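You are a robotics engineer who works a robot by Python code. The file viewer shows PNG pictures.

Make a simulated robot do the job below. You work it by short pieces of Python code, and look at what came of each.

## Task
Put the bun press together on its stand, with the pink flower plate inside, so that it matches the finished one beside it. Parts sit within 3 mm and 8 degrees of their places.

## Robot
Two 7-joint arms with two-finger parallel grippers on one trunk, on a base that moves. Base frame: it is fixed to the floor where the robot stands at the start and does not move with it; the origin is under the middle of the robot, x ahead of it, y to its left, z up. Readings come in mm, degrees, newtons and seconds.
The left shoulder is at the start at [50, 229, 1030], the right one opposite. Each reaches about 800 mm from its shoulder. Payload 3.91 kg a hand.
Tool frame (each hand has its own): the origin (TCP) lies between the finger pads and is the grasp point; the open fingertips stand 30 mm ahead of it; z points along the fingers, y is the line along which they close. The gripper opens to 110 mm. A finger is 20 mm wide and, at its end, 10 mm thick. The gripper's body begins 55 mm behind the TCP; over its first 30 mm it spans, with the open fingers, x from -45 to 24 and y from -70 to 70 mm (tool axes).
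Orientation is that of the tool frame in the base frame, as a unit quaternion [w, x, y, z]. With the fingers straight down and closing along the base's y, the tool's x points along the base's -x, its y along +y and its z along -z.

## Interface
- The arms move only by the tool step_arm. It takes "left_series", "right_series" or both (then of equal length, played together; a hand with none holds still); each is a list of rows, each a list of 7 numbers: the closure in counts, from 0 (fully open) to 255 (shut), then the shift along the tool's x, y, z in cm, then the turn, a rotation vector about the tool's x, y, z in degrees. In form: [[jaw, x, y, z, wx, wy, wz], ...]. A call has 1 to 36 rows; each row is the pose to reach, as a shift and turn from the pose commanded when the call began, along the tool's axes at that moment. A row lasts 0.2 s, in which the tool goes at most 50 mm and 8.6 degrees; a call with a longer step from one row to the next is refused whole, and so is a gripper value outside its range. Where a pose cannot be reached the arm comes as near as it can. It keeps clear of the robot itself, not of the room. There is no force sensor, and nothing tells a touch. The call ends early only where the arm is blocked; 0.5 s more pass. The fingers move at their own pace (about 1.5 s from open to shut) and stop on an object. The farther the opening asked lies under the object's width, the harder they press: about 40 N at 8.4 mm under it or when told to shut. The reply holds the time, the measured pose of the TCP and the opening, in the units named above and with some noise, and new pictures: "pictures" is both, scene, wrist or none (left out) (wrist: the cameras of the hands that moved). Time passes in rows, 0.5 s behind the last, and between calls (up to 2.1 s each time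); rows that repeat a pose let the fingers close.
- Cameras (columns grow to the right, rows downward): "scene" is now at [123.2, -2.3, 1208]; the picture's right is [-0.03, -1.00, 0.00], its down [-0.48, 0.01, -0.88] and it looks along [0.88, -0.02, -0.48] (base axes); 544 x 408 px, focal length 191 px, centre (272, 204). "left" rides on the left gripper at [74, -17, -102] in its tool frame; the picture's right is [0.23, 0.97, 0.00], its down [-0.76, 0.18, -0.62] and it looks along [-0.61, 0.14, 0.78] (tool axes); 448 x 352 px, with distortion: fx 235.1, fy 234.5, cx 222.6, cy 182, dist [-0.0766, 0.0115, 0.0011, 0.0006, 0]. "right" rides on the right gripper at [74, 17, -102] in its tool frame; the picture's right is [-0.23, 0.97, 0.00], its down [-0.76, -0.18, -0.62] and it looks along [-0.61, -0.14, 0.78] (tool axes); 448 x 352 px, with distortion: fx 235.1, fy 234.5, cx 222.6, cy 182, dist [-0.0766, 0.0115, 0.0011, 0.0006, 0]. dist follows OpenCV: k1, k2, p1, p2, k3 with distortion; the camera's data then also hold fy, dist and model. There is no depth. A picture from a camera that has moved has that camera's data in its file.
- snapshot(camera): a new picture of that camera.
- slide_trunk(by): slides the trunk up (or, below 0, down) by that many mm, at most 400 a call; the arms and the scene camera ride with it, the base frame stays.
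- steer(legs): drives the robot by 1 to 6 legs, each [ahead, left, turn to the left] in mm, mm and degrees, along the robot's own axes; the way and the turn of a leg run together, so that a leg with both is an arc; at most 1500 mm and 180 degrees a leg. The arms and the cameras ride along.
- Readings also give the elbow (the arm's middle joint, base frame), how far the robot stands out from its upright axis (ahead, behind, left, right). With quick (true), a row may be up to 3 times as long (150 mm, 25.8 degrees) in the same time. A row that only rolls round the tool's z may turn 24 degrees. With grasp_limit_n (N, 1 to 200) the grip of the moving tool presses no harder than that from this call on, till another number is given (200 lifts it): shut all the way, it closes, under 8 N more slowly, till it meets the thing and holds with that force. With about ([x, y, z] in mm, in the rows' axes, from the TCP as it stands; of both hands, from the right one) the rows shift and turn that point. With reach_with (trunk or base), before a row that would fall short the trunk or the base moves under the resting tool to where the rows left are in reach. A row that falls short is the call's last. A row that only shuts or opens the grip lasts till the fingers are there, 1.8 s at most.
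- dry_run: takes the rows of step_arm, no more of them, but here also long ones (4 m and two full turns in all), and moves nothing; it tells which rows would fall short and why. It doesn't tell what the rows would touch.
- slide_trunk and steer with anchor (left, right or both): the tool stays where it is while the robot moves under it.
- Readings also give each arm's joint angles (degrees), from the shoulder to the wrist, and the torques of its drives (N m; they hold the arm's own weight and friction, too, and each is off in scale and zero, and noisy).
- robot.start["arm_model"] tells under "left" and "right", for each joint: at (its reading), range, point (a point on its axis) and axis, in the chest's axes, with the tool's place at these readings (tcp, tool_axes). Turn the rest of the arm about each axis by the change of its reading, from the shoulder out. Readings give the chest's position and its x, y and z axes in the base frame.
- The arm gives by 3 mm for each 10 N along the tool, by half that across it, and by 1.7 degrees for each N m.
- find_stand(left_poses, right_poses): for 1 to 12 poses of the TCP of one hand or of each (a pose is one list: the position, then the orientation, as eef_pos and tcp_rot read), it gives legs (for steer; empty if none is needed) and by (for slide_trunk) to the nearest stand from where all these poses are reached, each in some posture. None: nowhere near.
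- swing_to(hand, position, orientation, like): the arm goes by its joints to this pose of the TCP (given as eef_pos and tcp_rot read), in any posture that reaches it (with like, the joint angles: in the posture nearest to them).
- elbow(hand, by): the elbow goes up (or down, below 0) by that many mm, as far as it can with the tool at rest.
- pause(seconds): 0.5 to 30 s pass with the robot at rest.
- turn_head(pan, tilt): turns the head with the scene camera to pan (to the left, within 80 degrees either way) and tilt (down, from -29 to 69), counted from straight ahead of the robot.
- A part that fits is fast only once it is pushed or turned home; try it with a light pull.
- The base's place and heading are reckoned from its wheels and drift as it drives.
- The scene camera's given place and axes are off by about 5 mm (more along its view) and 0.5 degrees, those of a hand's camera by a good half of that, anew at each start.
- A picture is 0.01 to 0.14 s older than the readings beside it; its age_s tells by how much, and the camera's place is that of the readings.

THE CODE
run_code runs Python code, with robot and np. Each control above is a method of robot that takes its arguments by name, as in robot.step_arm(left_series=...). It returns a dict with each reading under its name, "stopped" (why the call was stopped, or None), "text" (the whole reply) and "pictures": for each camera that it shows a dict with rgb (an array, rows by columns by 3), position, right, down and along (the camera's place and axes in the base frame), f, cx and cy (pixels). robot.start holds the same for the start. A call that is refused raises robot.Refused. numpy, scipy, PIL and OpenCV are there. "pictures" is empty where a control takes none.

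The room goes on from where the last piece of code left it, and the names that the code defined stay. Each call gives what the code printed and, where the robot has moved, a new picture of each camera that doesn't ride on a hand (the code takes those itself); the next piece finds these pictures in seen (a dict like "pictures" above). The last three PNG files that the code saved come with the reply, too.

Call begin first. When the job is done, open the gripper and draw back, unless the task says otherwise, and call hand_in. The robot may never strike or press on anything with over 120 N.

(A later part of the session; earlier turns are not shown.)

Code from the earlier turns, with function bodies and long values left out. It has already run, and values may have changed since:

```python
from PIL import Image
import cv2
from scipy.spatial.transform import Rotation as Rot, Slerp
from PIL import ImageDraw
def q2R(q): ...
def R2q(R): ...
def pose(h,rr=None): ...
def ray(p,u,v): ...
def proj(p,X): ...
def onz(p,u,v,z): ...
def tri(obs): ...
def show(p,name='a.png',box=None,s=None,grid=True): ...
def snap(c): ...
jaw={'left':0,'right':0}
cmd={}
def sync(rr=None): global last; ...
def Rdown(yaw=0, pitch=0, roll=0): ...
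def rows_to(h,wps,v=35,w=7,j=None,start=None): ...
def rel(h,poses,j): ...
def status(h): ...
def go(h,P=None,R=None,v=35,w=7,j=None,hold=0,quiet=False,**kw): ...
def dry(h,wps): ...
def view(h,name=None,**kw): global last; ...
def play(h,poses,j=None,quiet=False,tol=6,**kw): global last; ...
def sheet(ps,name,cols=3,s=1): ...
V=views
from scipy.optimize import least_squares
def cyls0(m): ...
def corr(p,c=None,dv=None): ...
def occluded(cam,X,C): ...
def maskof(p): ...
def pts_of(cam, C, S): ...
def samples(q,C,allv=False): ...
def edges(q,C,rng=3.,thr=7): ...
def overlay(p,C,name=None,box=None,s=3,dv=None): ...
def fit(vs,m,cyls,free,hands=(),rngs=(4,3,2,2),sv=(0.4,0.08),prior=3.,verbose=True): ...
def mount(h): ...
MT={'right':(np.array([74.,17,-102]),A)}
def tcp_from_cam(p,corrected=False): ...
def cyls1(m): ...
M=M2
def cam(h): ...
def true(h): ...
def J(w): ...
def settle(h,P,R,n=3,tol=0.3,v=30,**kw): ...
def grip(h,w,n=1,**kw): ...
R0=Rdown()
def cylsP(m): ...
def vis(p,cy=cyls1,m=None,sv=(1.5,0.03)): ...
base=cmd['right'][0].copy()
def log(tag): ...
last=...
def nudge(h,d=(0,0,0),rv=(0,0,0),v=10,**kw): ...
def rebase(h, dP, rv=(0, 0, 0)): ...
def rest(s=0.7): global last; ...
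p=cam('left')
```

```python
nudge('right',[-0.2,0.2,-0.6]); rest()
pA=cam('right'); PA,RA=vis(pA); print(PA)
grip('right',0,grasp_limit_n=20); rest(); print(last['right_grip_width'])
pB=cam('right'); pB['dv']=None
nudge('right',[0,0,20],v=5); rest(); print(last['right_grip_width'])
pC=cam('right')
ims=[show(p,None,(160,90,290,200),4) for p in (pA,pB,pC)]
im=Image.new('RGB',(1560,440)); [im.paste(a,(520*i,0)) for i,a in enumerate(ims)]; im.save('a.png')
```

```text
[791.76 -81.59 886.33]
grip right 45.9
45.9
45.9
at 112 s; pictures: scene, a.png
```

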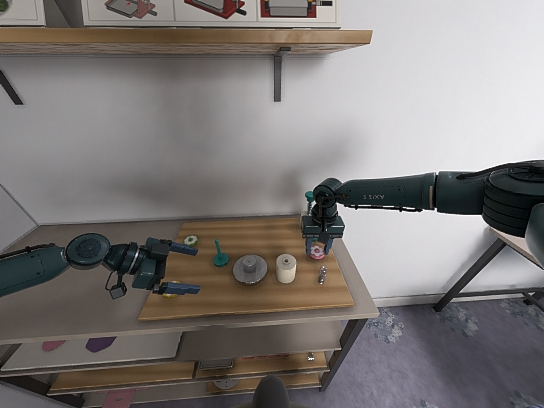

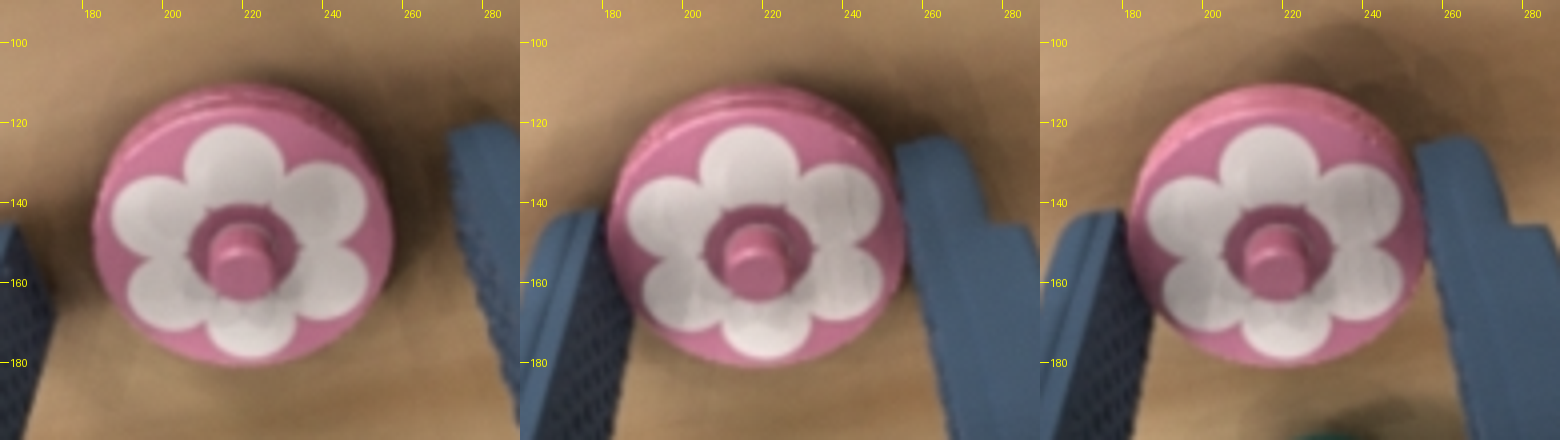

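```python
def cylsH(m): # held pink plate
    return [('pk',m['x'],m['y'],m['z'],m['z']+8.3,m['r'],'nf')]
# pose of the plate in the tool frame, from the picture (tool frame as the world)
def toolcam(p):
    q=dict(p); t,A=MT[p['h']]; R=Rdown(); B=R@A; q['position']=R@t; q['right'],q['down'],q['along']=B.T; q['dv']=None; return q
m=dict(x=0,y=0,z=-31,r=23.3)
mA,_,_=fit([toolcam(pA)],m,cylsH,['x','y'],rngs=(3,2,1.5),sv=(1e-3,1e-4))
mC,_,_=fit([toolcam(pC)],m,cylsH,['x','y'],rngs=(3,2,1.5),sv=(1e-3,1e-4))
go('right',[M['pk_x'],M['pk_y'],1010],R0,v=20,quiet=True)
Rshow=Rdown(0,0,45); print(Rshow[:,2])
go('left',[690,275,960],Rdown(-70,62))
dry('right',[([730,100,1020],R0),([728,150,1005],Rshow)])
```

```text
n 68 med res 0.382 x=-0.45(0.20) y=0.25(0.19)
dv rms [0. 0. 0. 0. 0. 0.]
n 65 med res 0.271 x=-0.85(0.17) y=-0.52(0.18)
dv rms [0. 0. 0. 0. 0. 0.]
[ 0.    0.71 -0.71]
left pos [691.  274.8 959.3] err [ 1.  -0.2 -0.7] rot err [ 0.22 -0.06 -0.08] grip 110.1 chest z 1180.3 
   q [58.1, 76.9, -79.2, 111.4, 138.7, -33.4, -76.3] tau [5.3, 4.4, 5.03, 0.89, 0.37, 0.27, -0.04]
every row is in reach
at 116 s; pictures: scene
```

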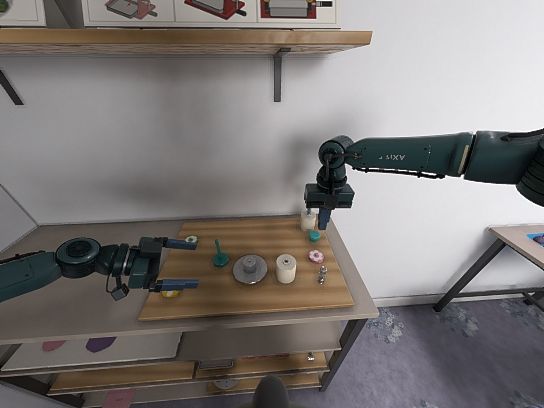

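```python
status('right'); print(jaw)
p=cam('right'); overlay(p,cyls0(M),'a.png'); show(seen['scene'],'b.png',box=(260,150,380,300))
```

```text
right pos [ 791.1  -80.6 1011.3] err [-0.44  0.71  1.3 ] rot err [ 0.23 -0.    0.  ] grip 0.3 chest z 1180.3 
   q [106.8, 26.6, -112.5, 80.8, -72.4, 78.1, -130.6] tau [20.4, -1.07, 3.31, -1.13, 0.05, 0.25, -0.15]
{'left': 0, 'right': 255}
at 116 s; pictures: a.png, b.png
```

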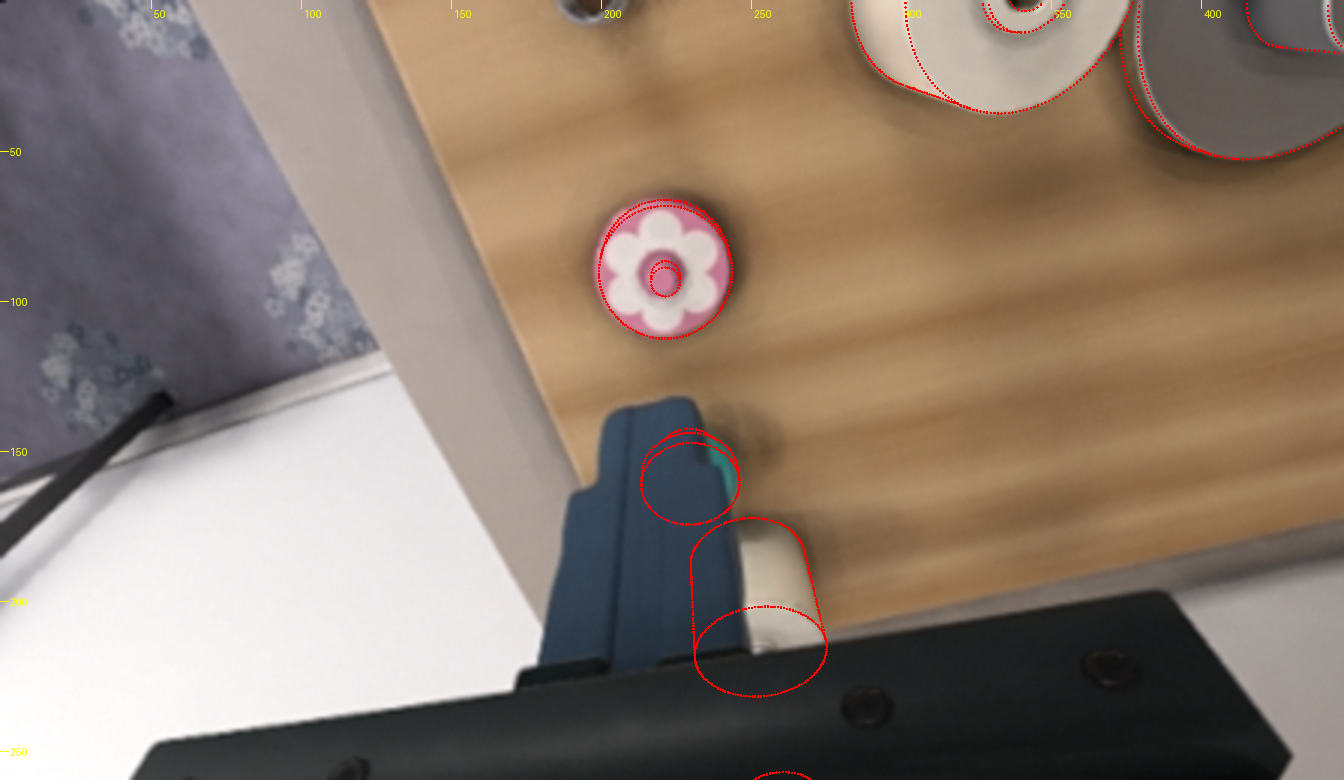

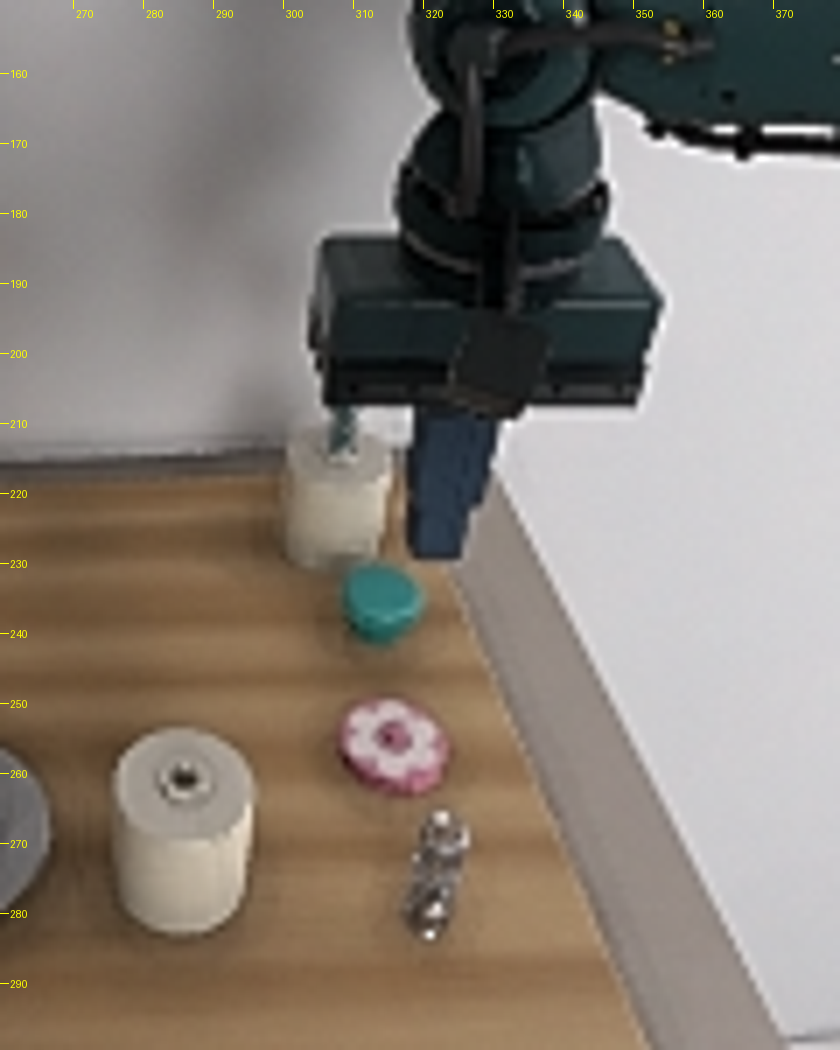

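```python
pic={110:V[16],68.3:pA,45.9:pC}
ims=[]
for w,(a,b) in {110:((134,152),(307,116)),68.3:((163.5,145.5),(271.5,123)),45.9:((179,142),(253,125.5))}.items():
    for u,v in (a,b): ims.append(show(pic[w],None,(u-15,v-10,u+15,v+35),12))
im=Image.new('RGB',(360*3,540*2)); [im.paste(a,(360*(i//2),540*(i%2))) for i,a in enumerate(ims)]; im.save('a.png')
grip('right',68)
go('right',[735,120,1010],R0,quiet=True); go('right',[735,140,975],R0,quiet=True); rest()
pL=cam('left'); pR=cam('right'); vis(pL); PR,RR=vis(pR); print(PR)
q=corr(pL,dv=pL['dv']); box=(150,110,290,220); s=9
im=show(pL,None,box,s); d=ImageDraw.Draw(im)
for sy in(-1,1):
    for sx in(-1,1):
        for zz in (30,20,10,0):
            for yy in (34.1,44.1):
                u,v=proj(q,PR+RR@[10*sx,yy*sy,zz])[0]; x,y=(u-box[0]+.5)*s,(v-box[1]+.5)*s; d.ellipse([x-2,y-2,x+2,y+2],fill=(255,0,0))
im.save('b.png')
```

```text
grip right 68.6
[735.45 140.05 976.06]
at 120 s; pictures: scene, a.png, b.png
```

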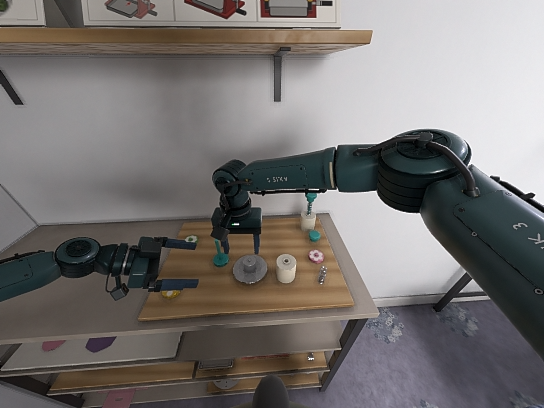

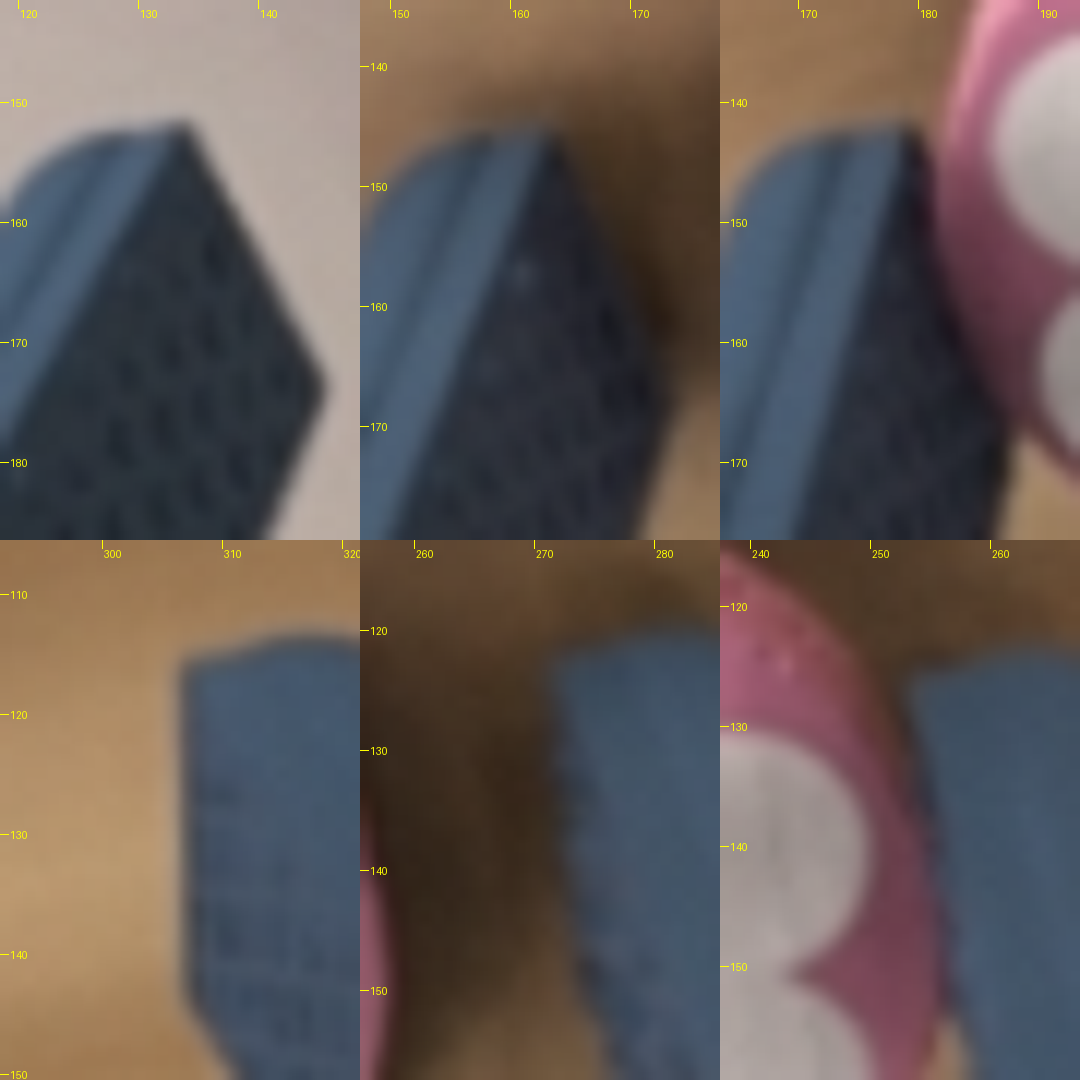

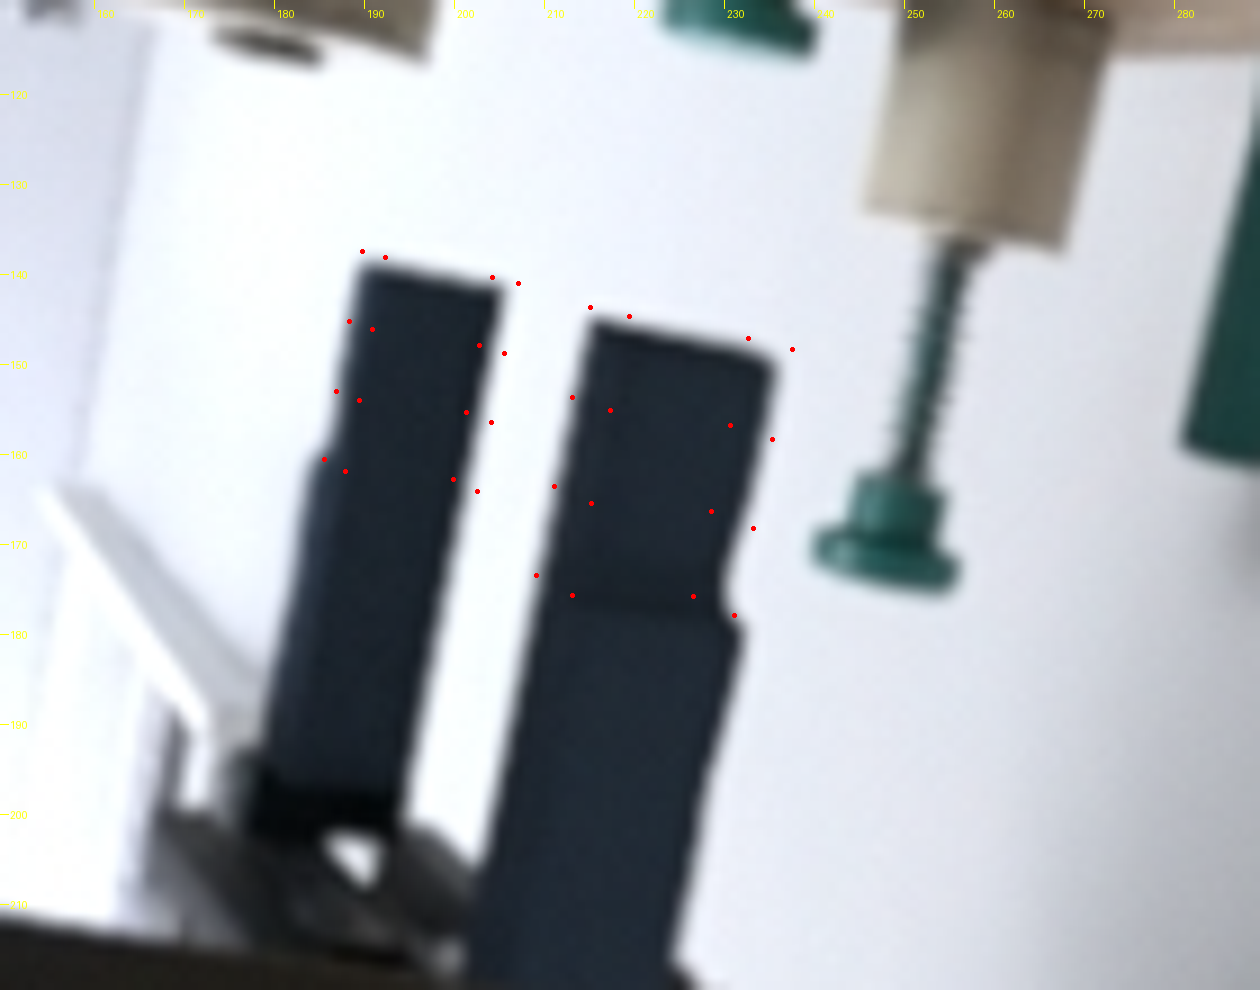

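```python
q=corr(toolcam(pA))
obs=[(109.9,-1,1,134.2,151.7),(109.9,1,1,306.5,115.5),(109.9,-1,-1,145.7,174),(109.9,1,-1,306.8,144),(68.3,-1,1,163.3,145),(68.3,1,1,271.5,122.5),(68.3,-1,-1,171.7,168.5),(45.9,-1,1,179.8,141.8),(45.9,1,1,253,126)]
def f(x): return np.concatenate([proj(q,Rdown()@[x[0]+sx*x[4],x[1]+sy*(w/2+x[3]),x[2]])[0]-[u,v] for w,sy,sx,u,v in obs])
s_=least_squares(f,[0,0,30,0,10]); print(s_.x,s_.fun, np.sqrt(np.diag(np.linalg.inv(s_.jac.T@s_.jac)))*0.3)
go('right',[750,60,1000],R0,quiet=True)
go('right',[M['pk_x'],M['pk_y'],990],R0,quiet=True)
go('right',[M['pk_x'],M['pk_y'],930],R0,quiet=True); rest()
p=cam('right')
Mx,_,dv=fit([p],M,cyls1,['pk_x','pk_y'],rngs=(4,2.5,1.5),sv=(1,0.05)); p['dv']=dv[0]
print(tcp_from_cam(p,True)[0]-cmd['right'][0]); overlay(p,cyls0(Mx),'a.png')
```

```text
[ 1.   -0.43 27.68  0.71  9.57] [-0.52 -0.12 -0.19  0.23 -0.02  0.1  -0.07 -0.79 -0.38  0.19  0.05  0.08  1.51  0.17 -0.48 -0.15  0.18  0.27] [0.37 0.11 0.65 0.21 0.09]
n 172 med res 0.158 pk_x=790.78(0.26) pk_y=-82.17(0.35)
dv rms [0.2  0.74 0.92 0.   0.   0.01]
[-0.51 -0.79  0.54]
at 124 s; pictures: scene, a.png
```

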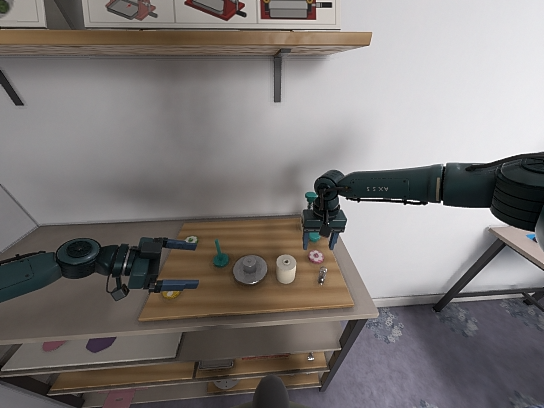

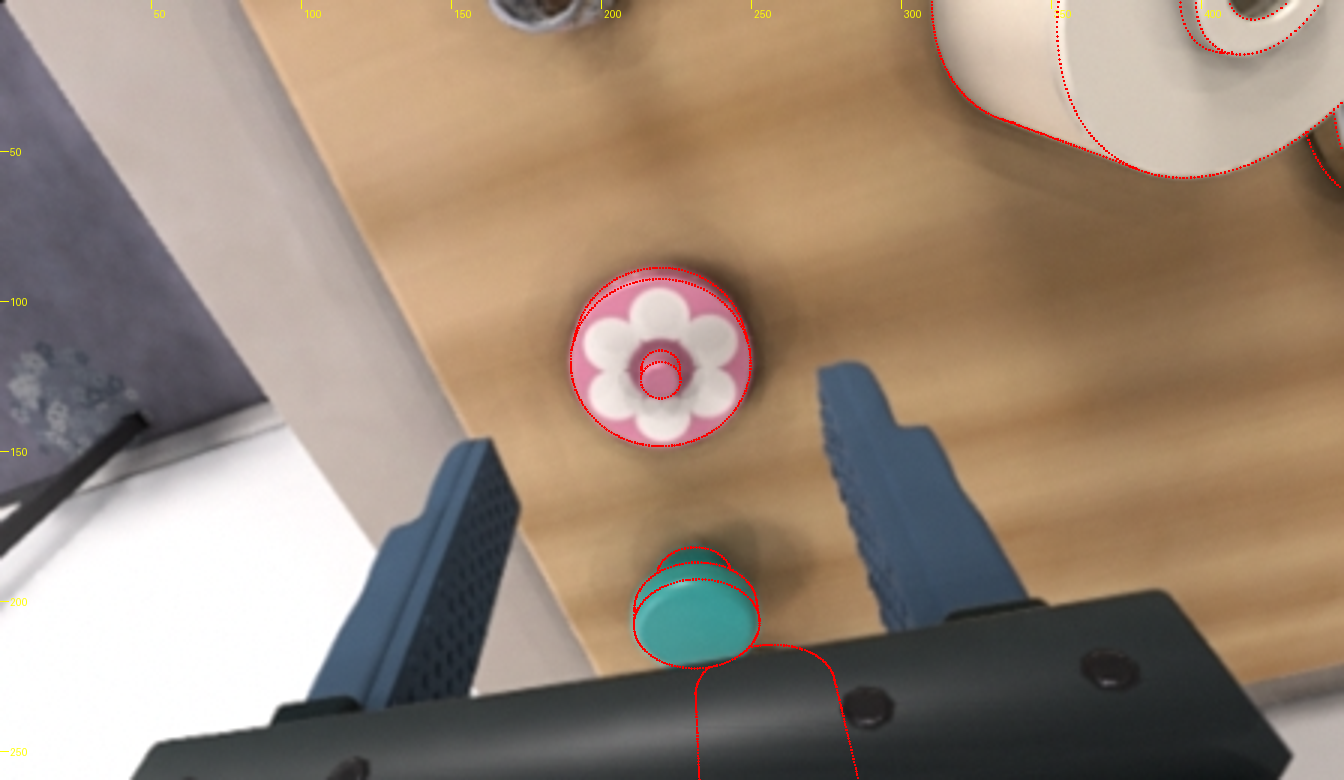

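```python
M['pk_x'],M['pk_y']=Mx['pk_x'],Mx['pk_y']
rebase('right',[-0.2,-0.5,0.3])
xy=[M['pk_x']+0.6,M['pk_y']+0.45]
go('right',xy+[895],R0,v=10,quiet=True); rest()
for z in (887,886,885.2,884.4,883.6,882.8):
    go('right',xy+[z],R0,v=4,quiet=True); rest(0.5)
    p=cam('right'); P,R=vis(p); print(z,P,P[2]-z,last['right_joint torques'])
```

```text
887 [791.57 -81.92 887.11] 0.109289747871685 [21.41, -0.95, 2.7, -0.64, 0.06, 0.24, -0.18]
886 [791.79 -81.44 887.97] 1.9690156345351397 [20.67, -1.1, 2.81, -0.81, 0.08, 0.19, -0.16]
885.2 [791.6  -81.83 884.88] -0.3184935589038105 [20.78, -0.86, 2.35, -0.49, 0.08, 0.29, -0.15]
884.4 [791.48 -81.92 883.96] -0.4401074433959593 [20.76, -0.94, 2.6, -0.38, 0.16, 0.23, -0.17]
883.6 [791.44 -81.82 883.95] 0.35191348418391044 [20.23, -0.5, 2.53, -0.72, 0.17, 0.28, -0.1]
882.8 [791.92 -81.11 885.66] 2.856763246132232 [19.06, -0.89, 1.76, -0.32, 0.11, 0.23, -0.12]
at 132 s; pictures: scene
```

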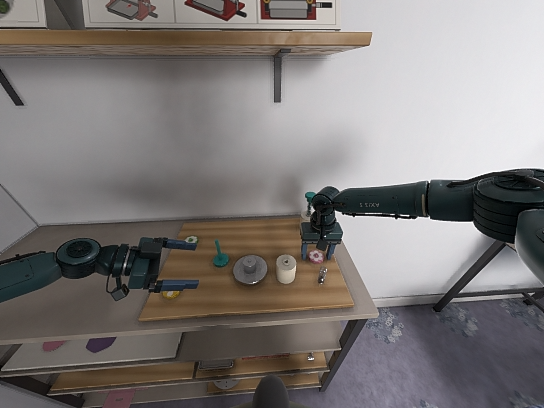

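```python
go('right',xy+[884.6],R0,v=4,quiet=True); rest()
pA=cam('right')
grip('right',0,grasp_limit_n=30); rest(); print(last['right_grip_width'])
pB=cam('right')
nudge('right',[0,0,4],v=4); rest(); print(last['right_grip_width'])
pC=cam('right')
rest(6); print(last['right_grip_width']); pD=cam('right')
def strip(ps,box,s,name='a.png',cols=None):
    ims=[show(p,None,box,s) for p in ps]; cols=cols or len(ims); w,h=ims[0].size
    im=Image.new('RGB',(w*cols,h*((len(ims)+cols-1)//cols))); [im.paste(a,(w*(i%cols),h*(i//cols))) for i,a in enumerate(ims)]; im.save(name)
strip([pA,pB,pC,pD],(160,90,290,200),5,cols=2)
for p in (pA,pB,pC,pD): fit([toolcam(p)],dict(x=0,y=0,z=-29.3,r=23.3),cylsH,['x','y'],rngs=(3,2,1.5),sv=(1e-3,1e-4))
```

```text
grip right 45.1
45.1
45.1
45.1
n 68 med res 0.539 x=-0.74(0.23) y=-0.52(0.22)
dv rms [0. 0. 0. 0. 0. 0.]
n 67 med res 0.573 x=-0.71(0.23) y=-0.63(0.22)
dv rms [0. 0. 0. 0. 0. 0.]
n 62 med res 0.299 x=-0.93(0.18) y=-0.55(0.19)
dv rms [0. 0. 0. 0. 0. 0.]
n 61 med res 0.298 x=-0.92(0.18) y=-0.56(0.20)
dv rms [0. 0. 0. 0. 0. 0.]
at 142 s; pictures: scene, a.png
```

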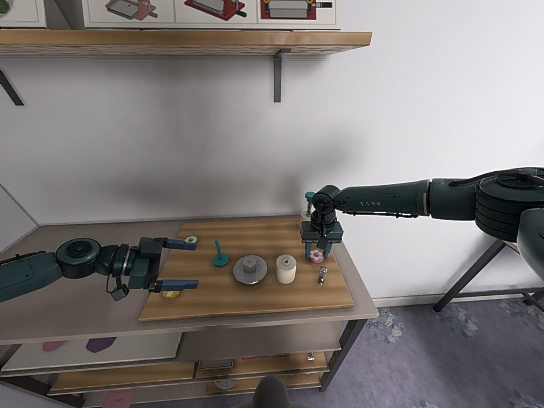

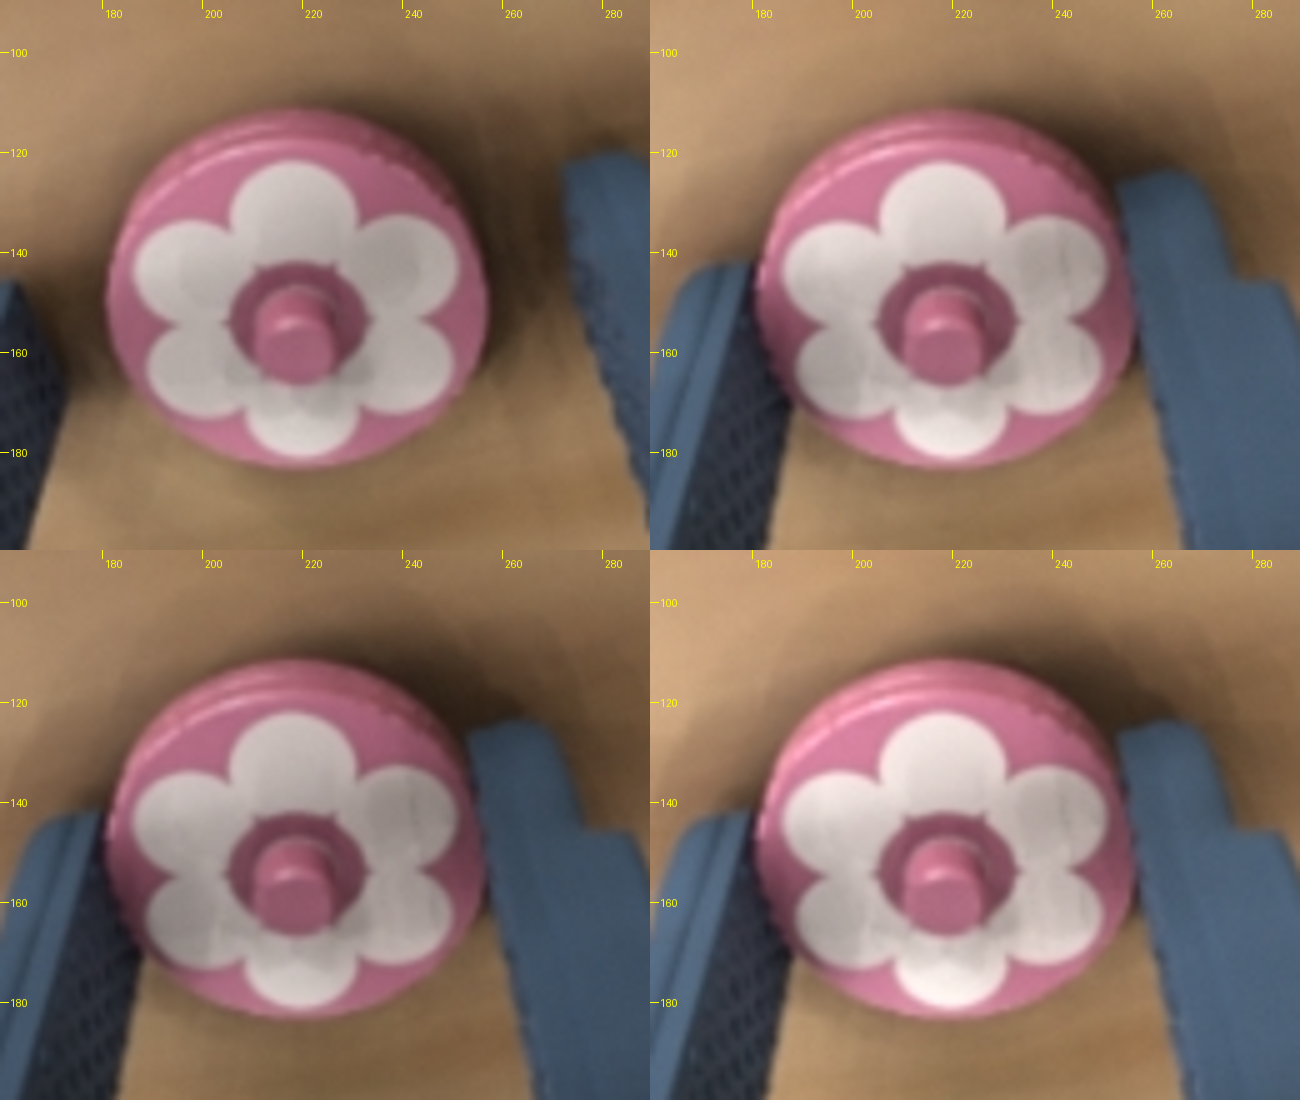

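```python
def gw(h='right'): return last[h+'_grip_width']
rest(); print(gw())
for d in ([0,12,0],[0,-12,0],[0,0,8],[0,0,-8],[0,0,8],[0,0,8]):
    nudge('right',d,v=12); print(d,gw())
    if gw()<40: break
pE=cam('right'); strip([pD,pE],(160,90,290,200),5)
```

```text
45.1
[0, 12, 0] 45.1
[0, -12, 0] 45.1
[0, 0, 8] 45.1
[0, 0, -8] 45.1
[0, 0, 8] 45.1
[0, 0, 8] 45.1
at 146 s; pictures: scene, a.png
```

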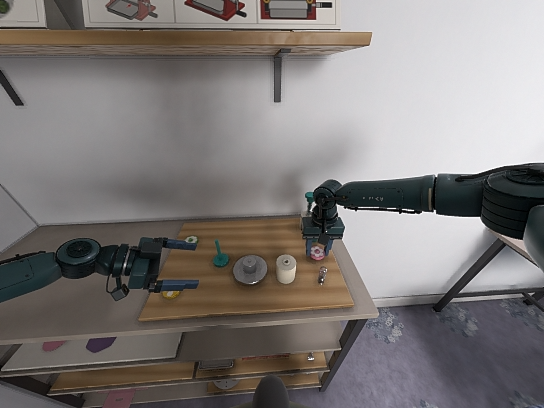

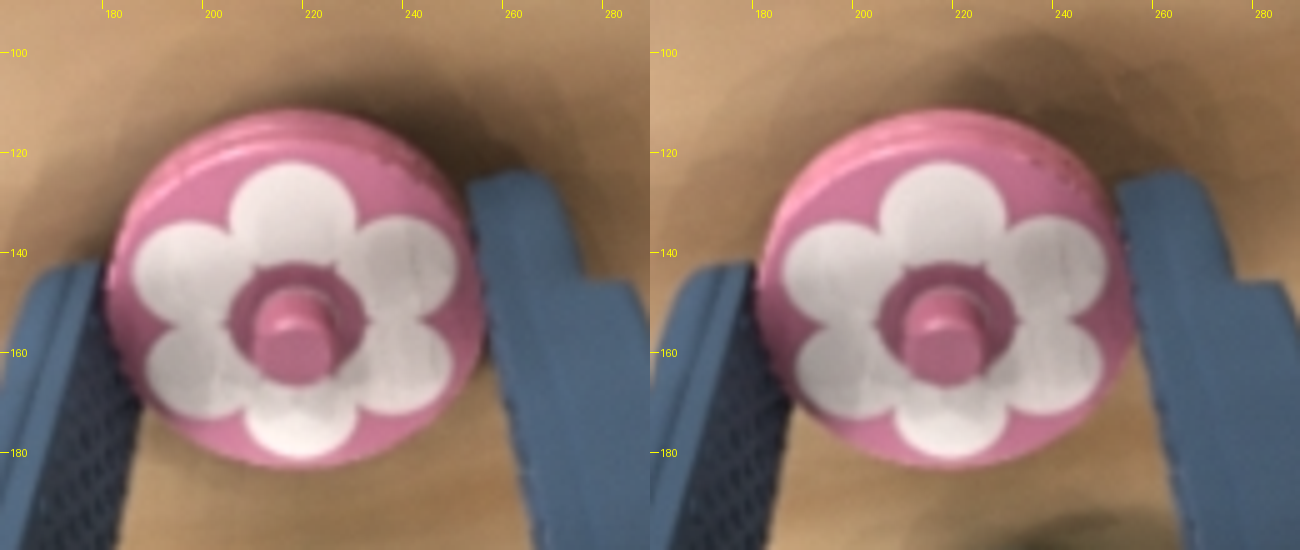

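```python
def carry(wps,wmin,v=10,h='right',R=None):
    for P in wps:
        go(h,P,R,v=v,quiet=True); print(np.array(P),gw(h))
        if gw(h)<wmin: raise RuntimeError('lost it')
sx,sy=M['st_x'],M['st_y']
carry([[791.4,-81.7,915],[795,-30,915],[798,30,915],[798,50,938],[sx+0.9,sy+0.55,938]],43)
go('left',[692,270,940],Rdown(-70,52),quiet=True)
rest()
pR=cam('right'); pL=cam('left'); show(pR,'a.png',box=(0,0,448,260),s=3); show(pL,'b.png',box=(150,80,290,200))
```

```text
[791.4 -81.7 915. ] 45.1
[795 -30 915] 45.1
[798  30 915] 45.1
[798  50 938] 45.1
[744.17 124.39 938.  ] 45.1
at 156 s; pictures: scene, a.png, b.png
```

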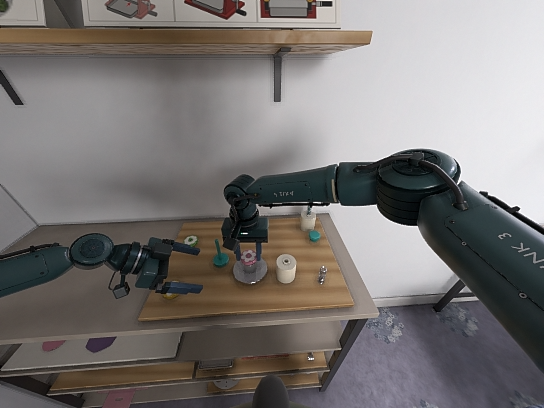

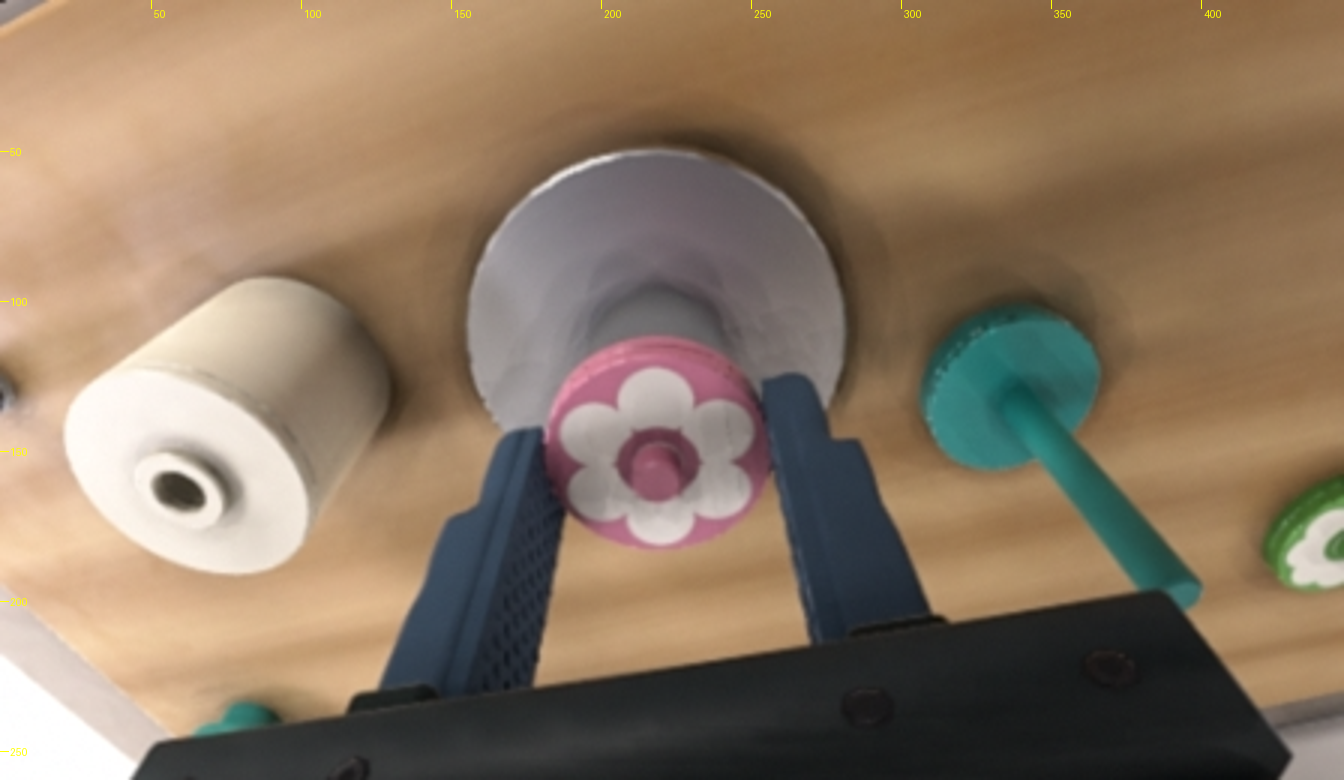

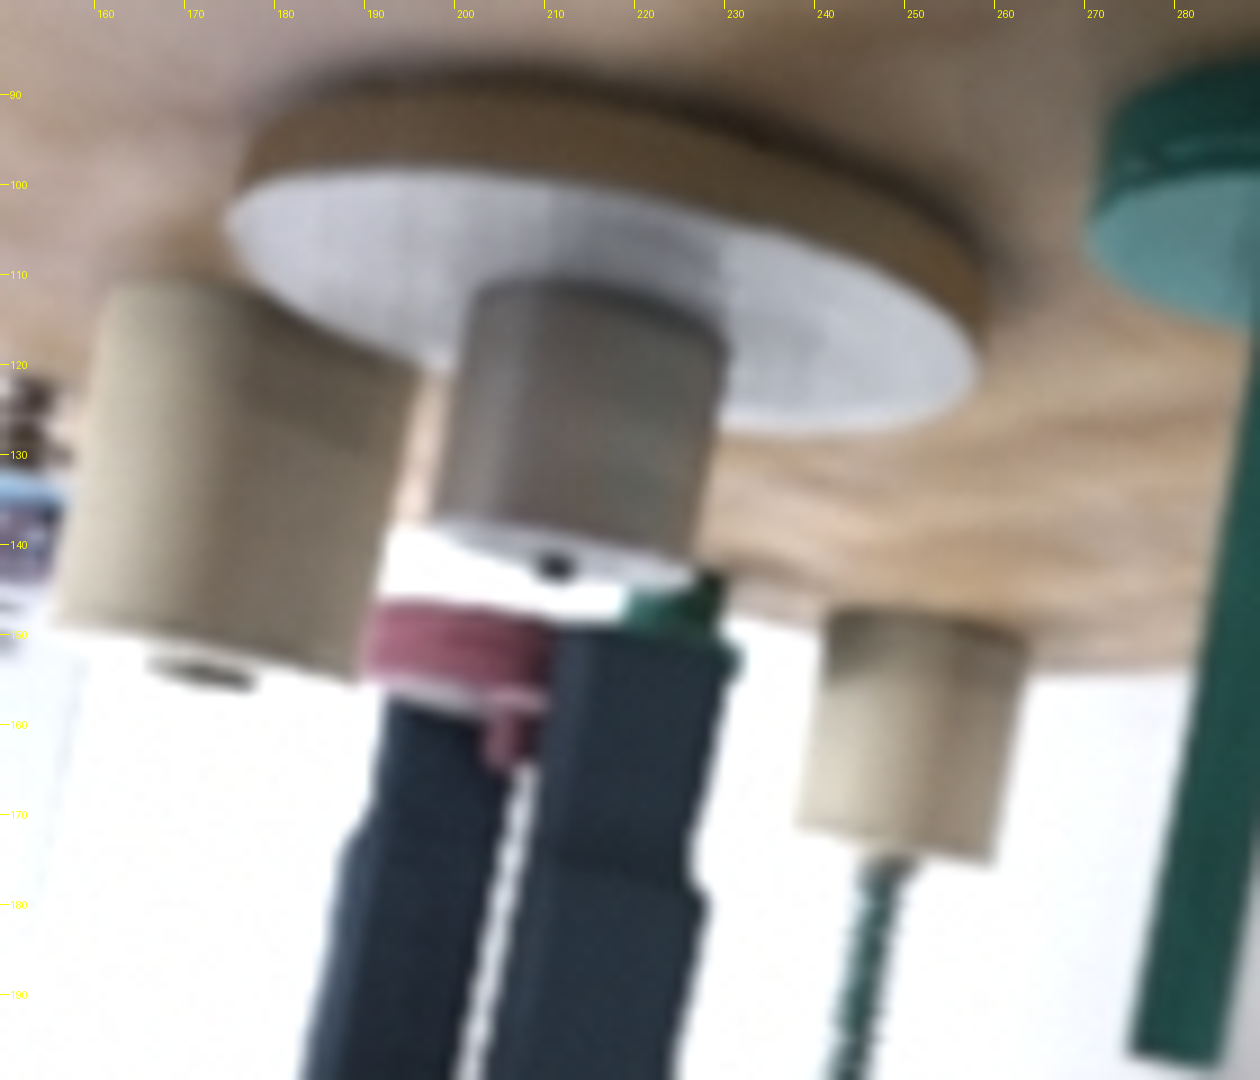

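```python
def boxes(w):
    B=[]
    for s in(-1,1):
        B.append(((-9.5,11.5),sorted((s*(w/2+0.3)-.4,s*(w/2+11.5)-.4)),(-5,29.5)))
        B.append(((-10,12),sorted((s*(w/2+0.3)-.4,s*(w/2+19)-.4)),(-58,1)))
    return B
def setmask(p,other=None):
    m=np.zeros(p['rgb'].shape[:2],np.uint8); q=corr(p); h=p['h']
    def add(P,R,B):
        for bx,by,bz in B:
            X=np.array([[x,y,z] for x in bx for y in by for z in bz])@R.T+P
            if ((X-q['position'])@q['along']).min()<15: continue
            cv2.fillConvexPoly(m,cv2.convexHull(proj(q,X).clip(-2000,2000).round().astype(np.int32)),1)
    P,R=tcp_from_cam(p); add(P,R,boxes(gw(h)))
    body=np.array([[0,262],[50,244],[388,195],[448,250],[448,352],[0,352]])
    if h=='left': body=np.c_[446-body[:,0],body[:,1]]
    cv2.fillPoly(m,[body.astype(np.int32)],1)
    if other: add(*cmd[other],boxes(gw(other))+[((-45,24),(-70,70),(-110,-55))])
    m=cv2.dilate(m,np.ones((5,5),np.uint8)); m[:4]=1;m[:,:4]=1;m[:,-4:]=1;m[-4:]=1
    p['mask']=m; return p
def both():
    return setmask(cam('right'),'left'),setmask(cam('left'),'right')
present={'st','po','pin','pl','rod','ba','co','ho','nk','kn','fba','fnk','fkn'}
def static(m): return [c for c in cyls1(m) if c[0] in present]
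def cy_plate(m): return static(m)+[('hpk',m['hx'],m['hy'],m['hz']-0.3,m['hz']+8.4,23.3,'nf'),('hpeg',m['hx'],m['hy'],m['hz']+8.4,m['hz']+16,5,'x')]
def locate(cy,guess,off,show_=True,boxR=(130,30,310,210),boxL=(150,80,290,200)):
    pR,pL=both(); m=dict(M,hx=guess[0],hy=guess[1],hz=guess[2])
    m,_,dv=fit([pR,pL],m,cy,['hx','hy','hz'],rngs=(3,2,1.5,1.5),sv=(0.7,0.08),prior=2)
    pR['dv'],pL['dv']=dv
    P,R=tcp_from_cam(pR,True); H=np.array([m['hx'],m['hy'],m['hz']])
    print('held-stand',H-[M['st_x'],M['st_y'],0],' by tool offset',P+R@Rdown().T@off-[M['st_x'],M['st_y'],0],'tcp-cmd',P-cmd['right'][0],'rot',Rot.from_matrix(R@cmd['right'][1].T).as_rotvec(degrees=True),'tau',last['right_joint torques'][:4])
    if show_: overlay(pR,cy(m),'a.png',boxR,6); overlay(pL,cy(m),'b.png',boxL,8)
    return H,pR,pL
off=np.array([-0.9,-0.55,-29.3])
H,pR,pL=locate(cy_plate,cmd['right'][0]+off,off)
```

```text
n 841 med res 0.211 hx=743.47(0.36) hy=124.85(0.28) hz=910.36(0.70)
dv rms [0.14 0.63 0.24 0.03 0.02 0.04]
held-stand [  0.19   1.01 910.36]  by tool offset [  0.55   0.91 909.37] tcp-cmd [0.55 0.85 0.68] rot [ 0.12  0.   -0.17] tau [19.99, 0.21, 3.04, -0.73]
at 156 s; pictures: a.png, b.png
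```

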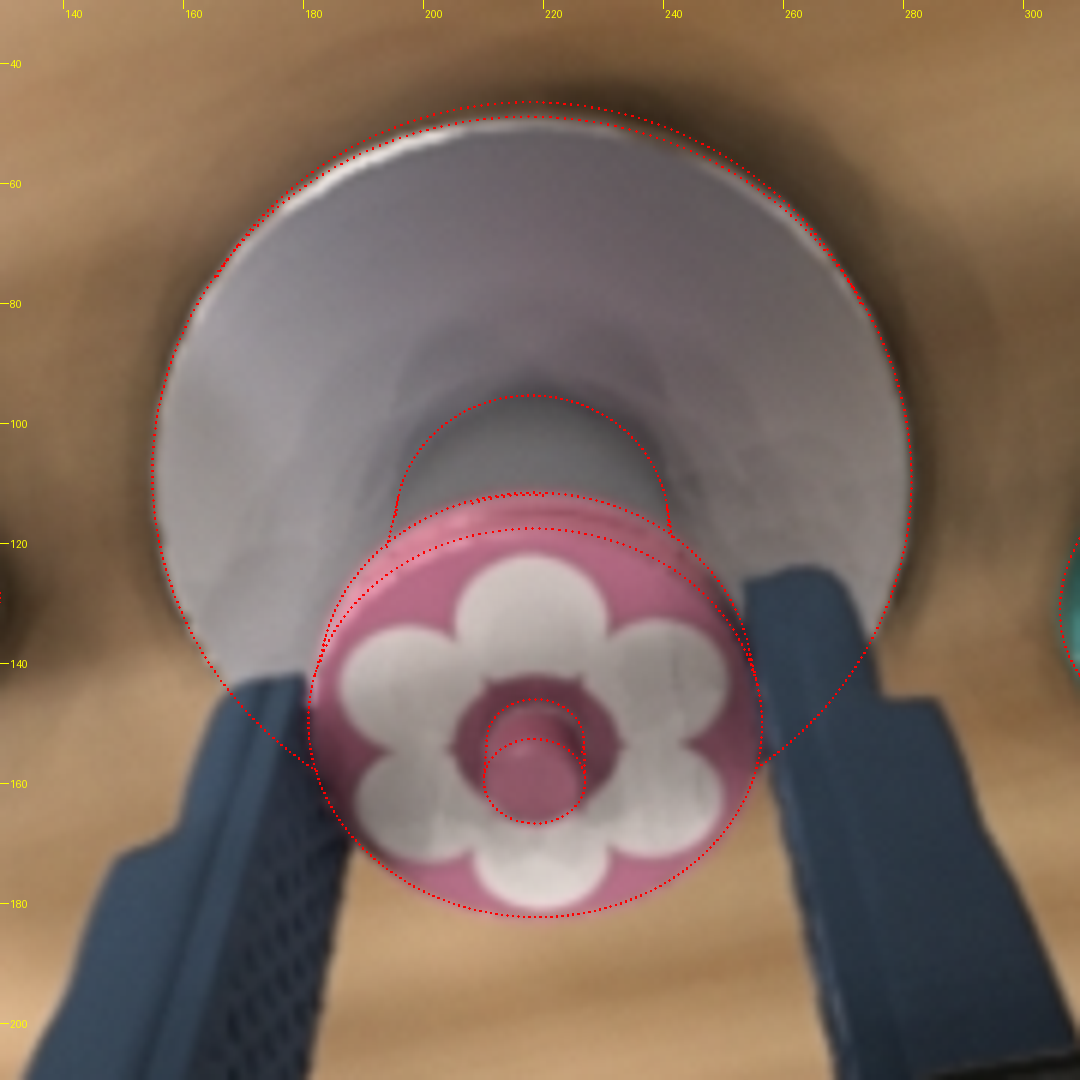

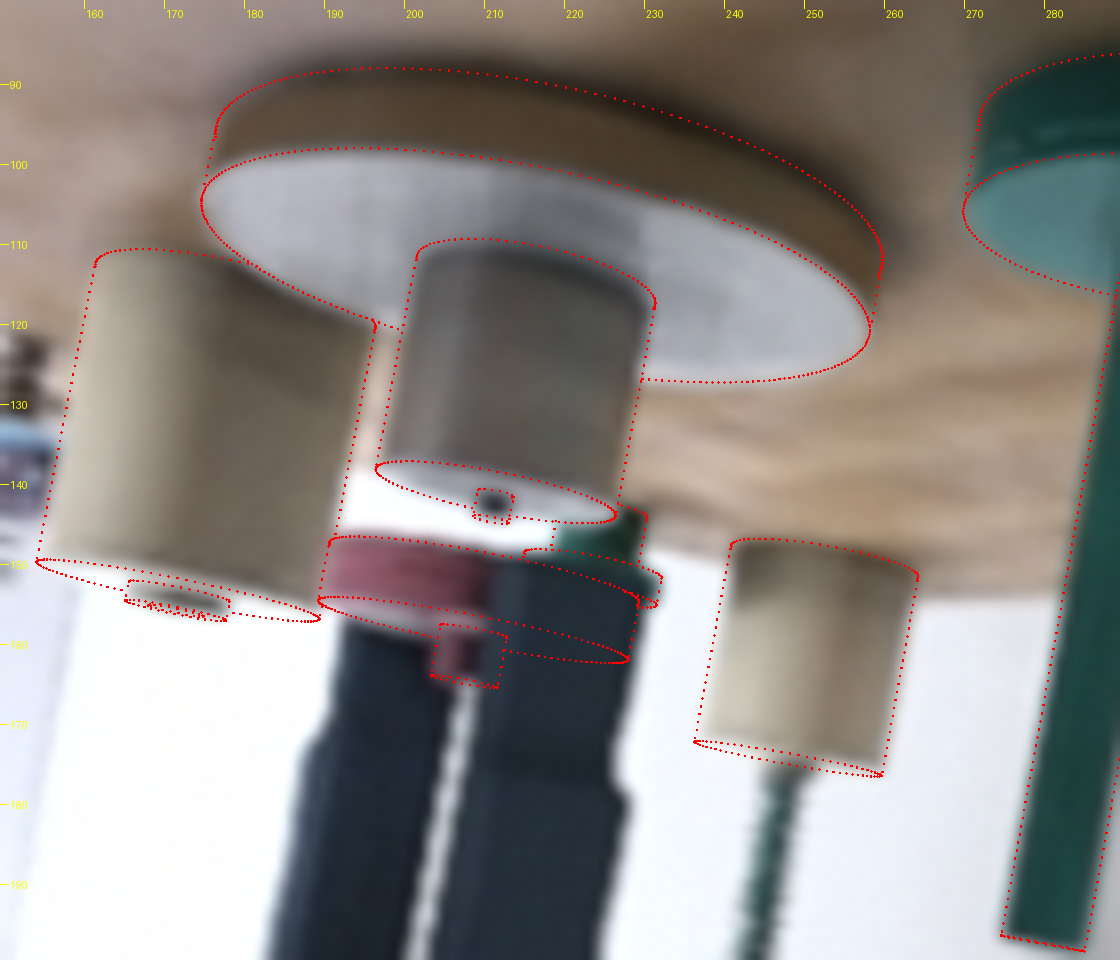

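```python
nudge('right',[-0.3,-1.0,-6.5],v=3); rest()
H,pR,pL=locate(cy_plate,H+[-0.3,-1,-6.5],off)
```

```text
n 809 med res 0.194 hx=743.06(0.37) hy=124.18(0.28) hz=904.05(0.71)
dv rms [0.23 1.06 0.54 0.06 0.02 0.02]
held-stand [ -0.22   0.34 904.05]  by tool offset [  0.44   0.05 902.34] tcp-cmd [0.76 0.97 0.14] rot [ 0.16  0.04 -0.15] tau [20.53, -0.14, 2.55, -0.94]
at 157 s; pictures: scene, a.png, b.png
```

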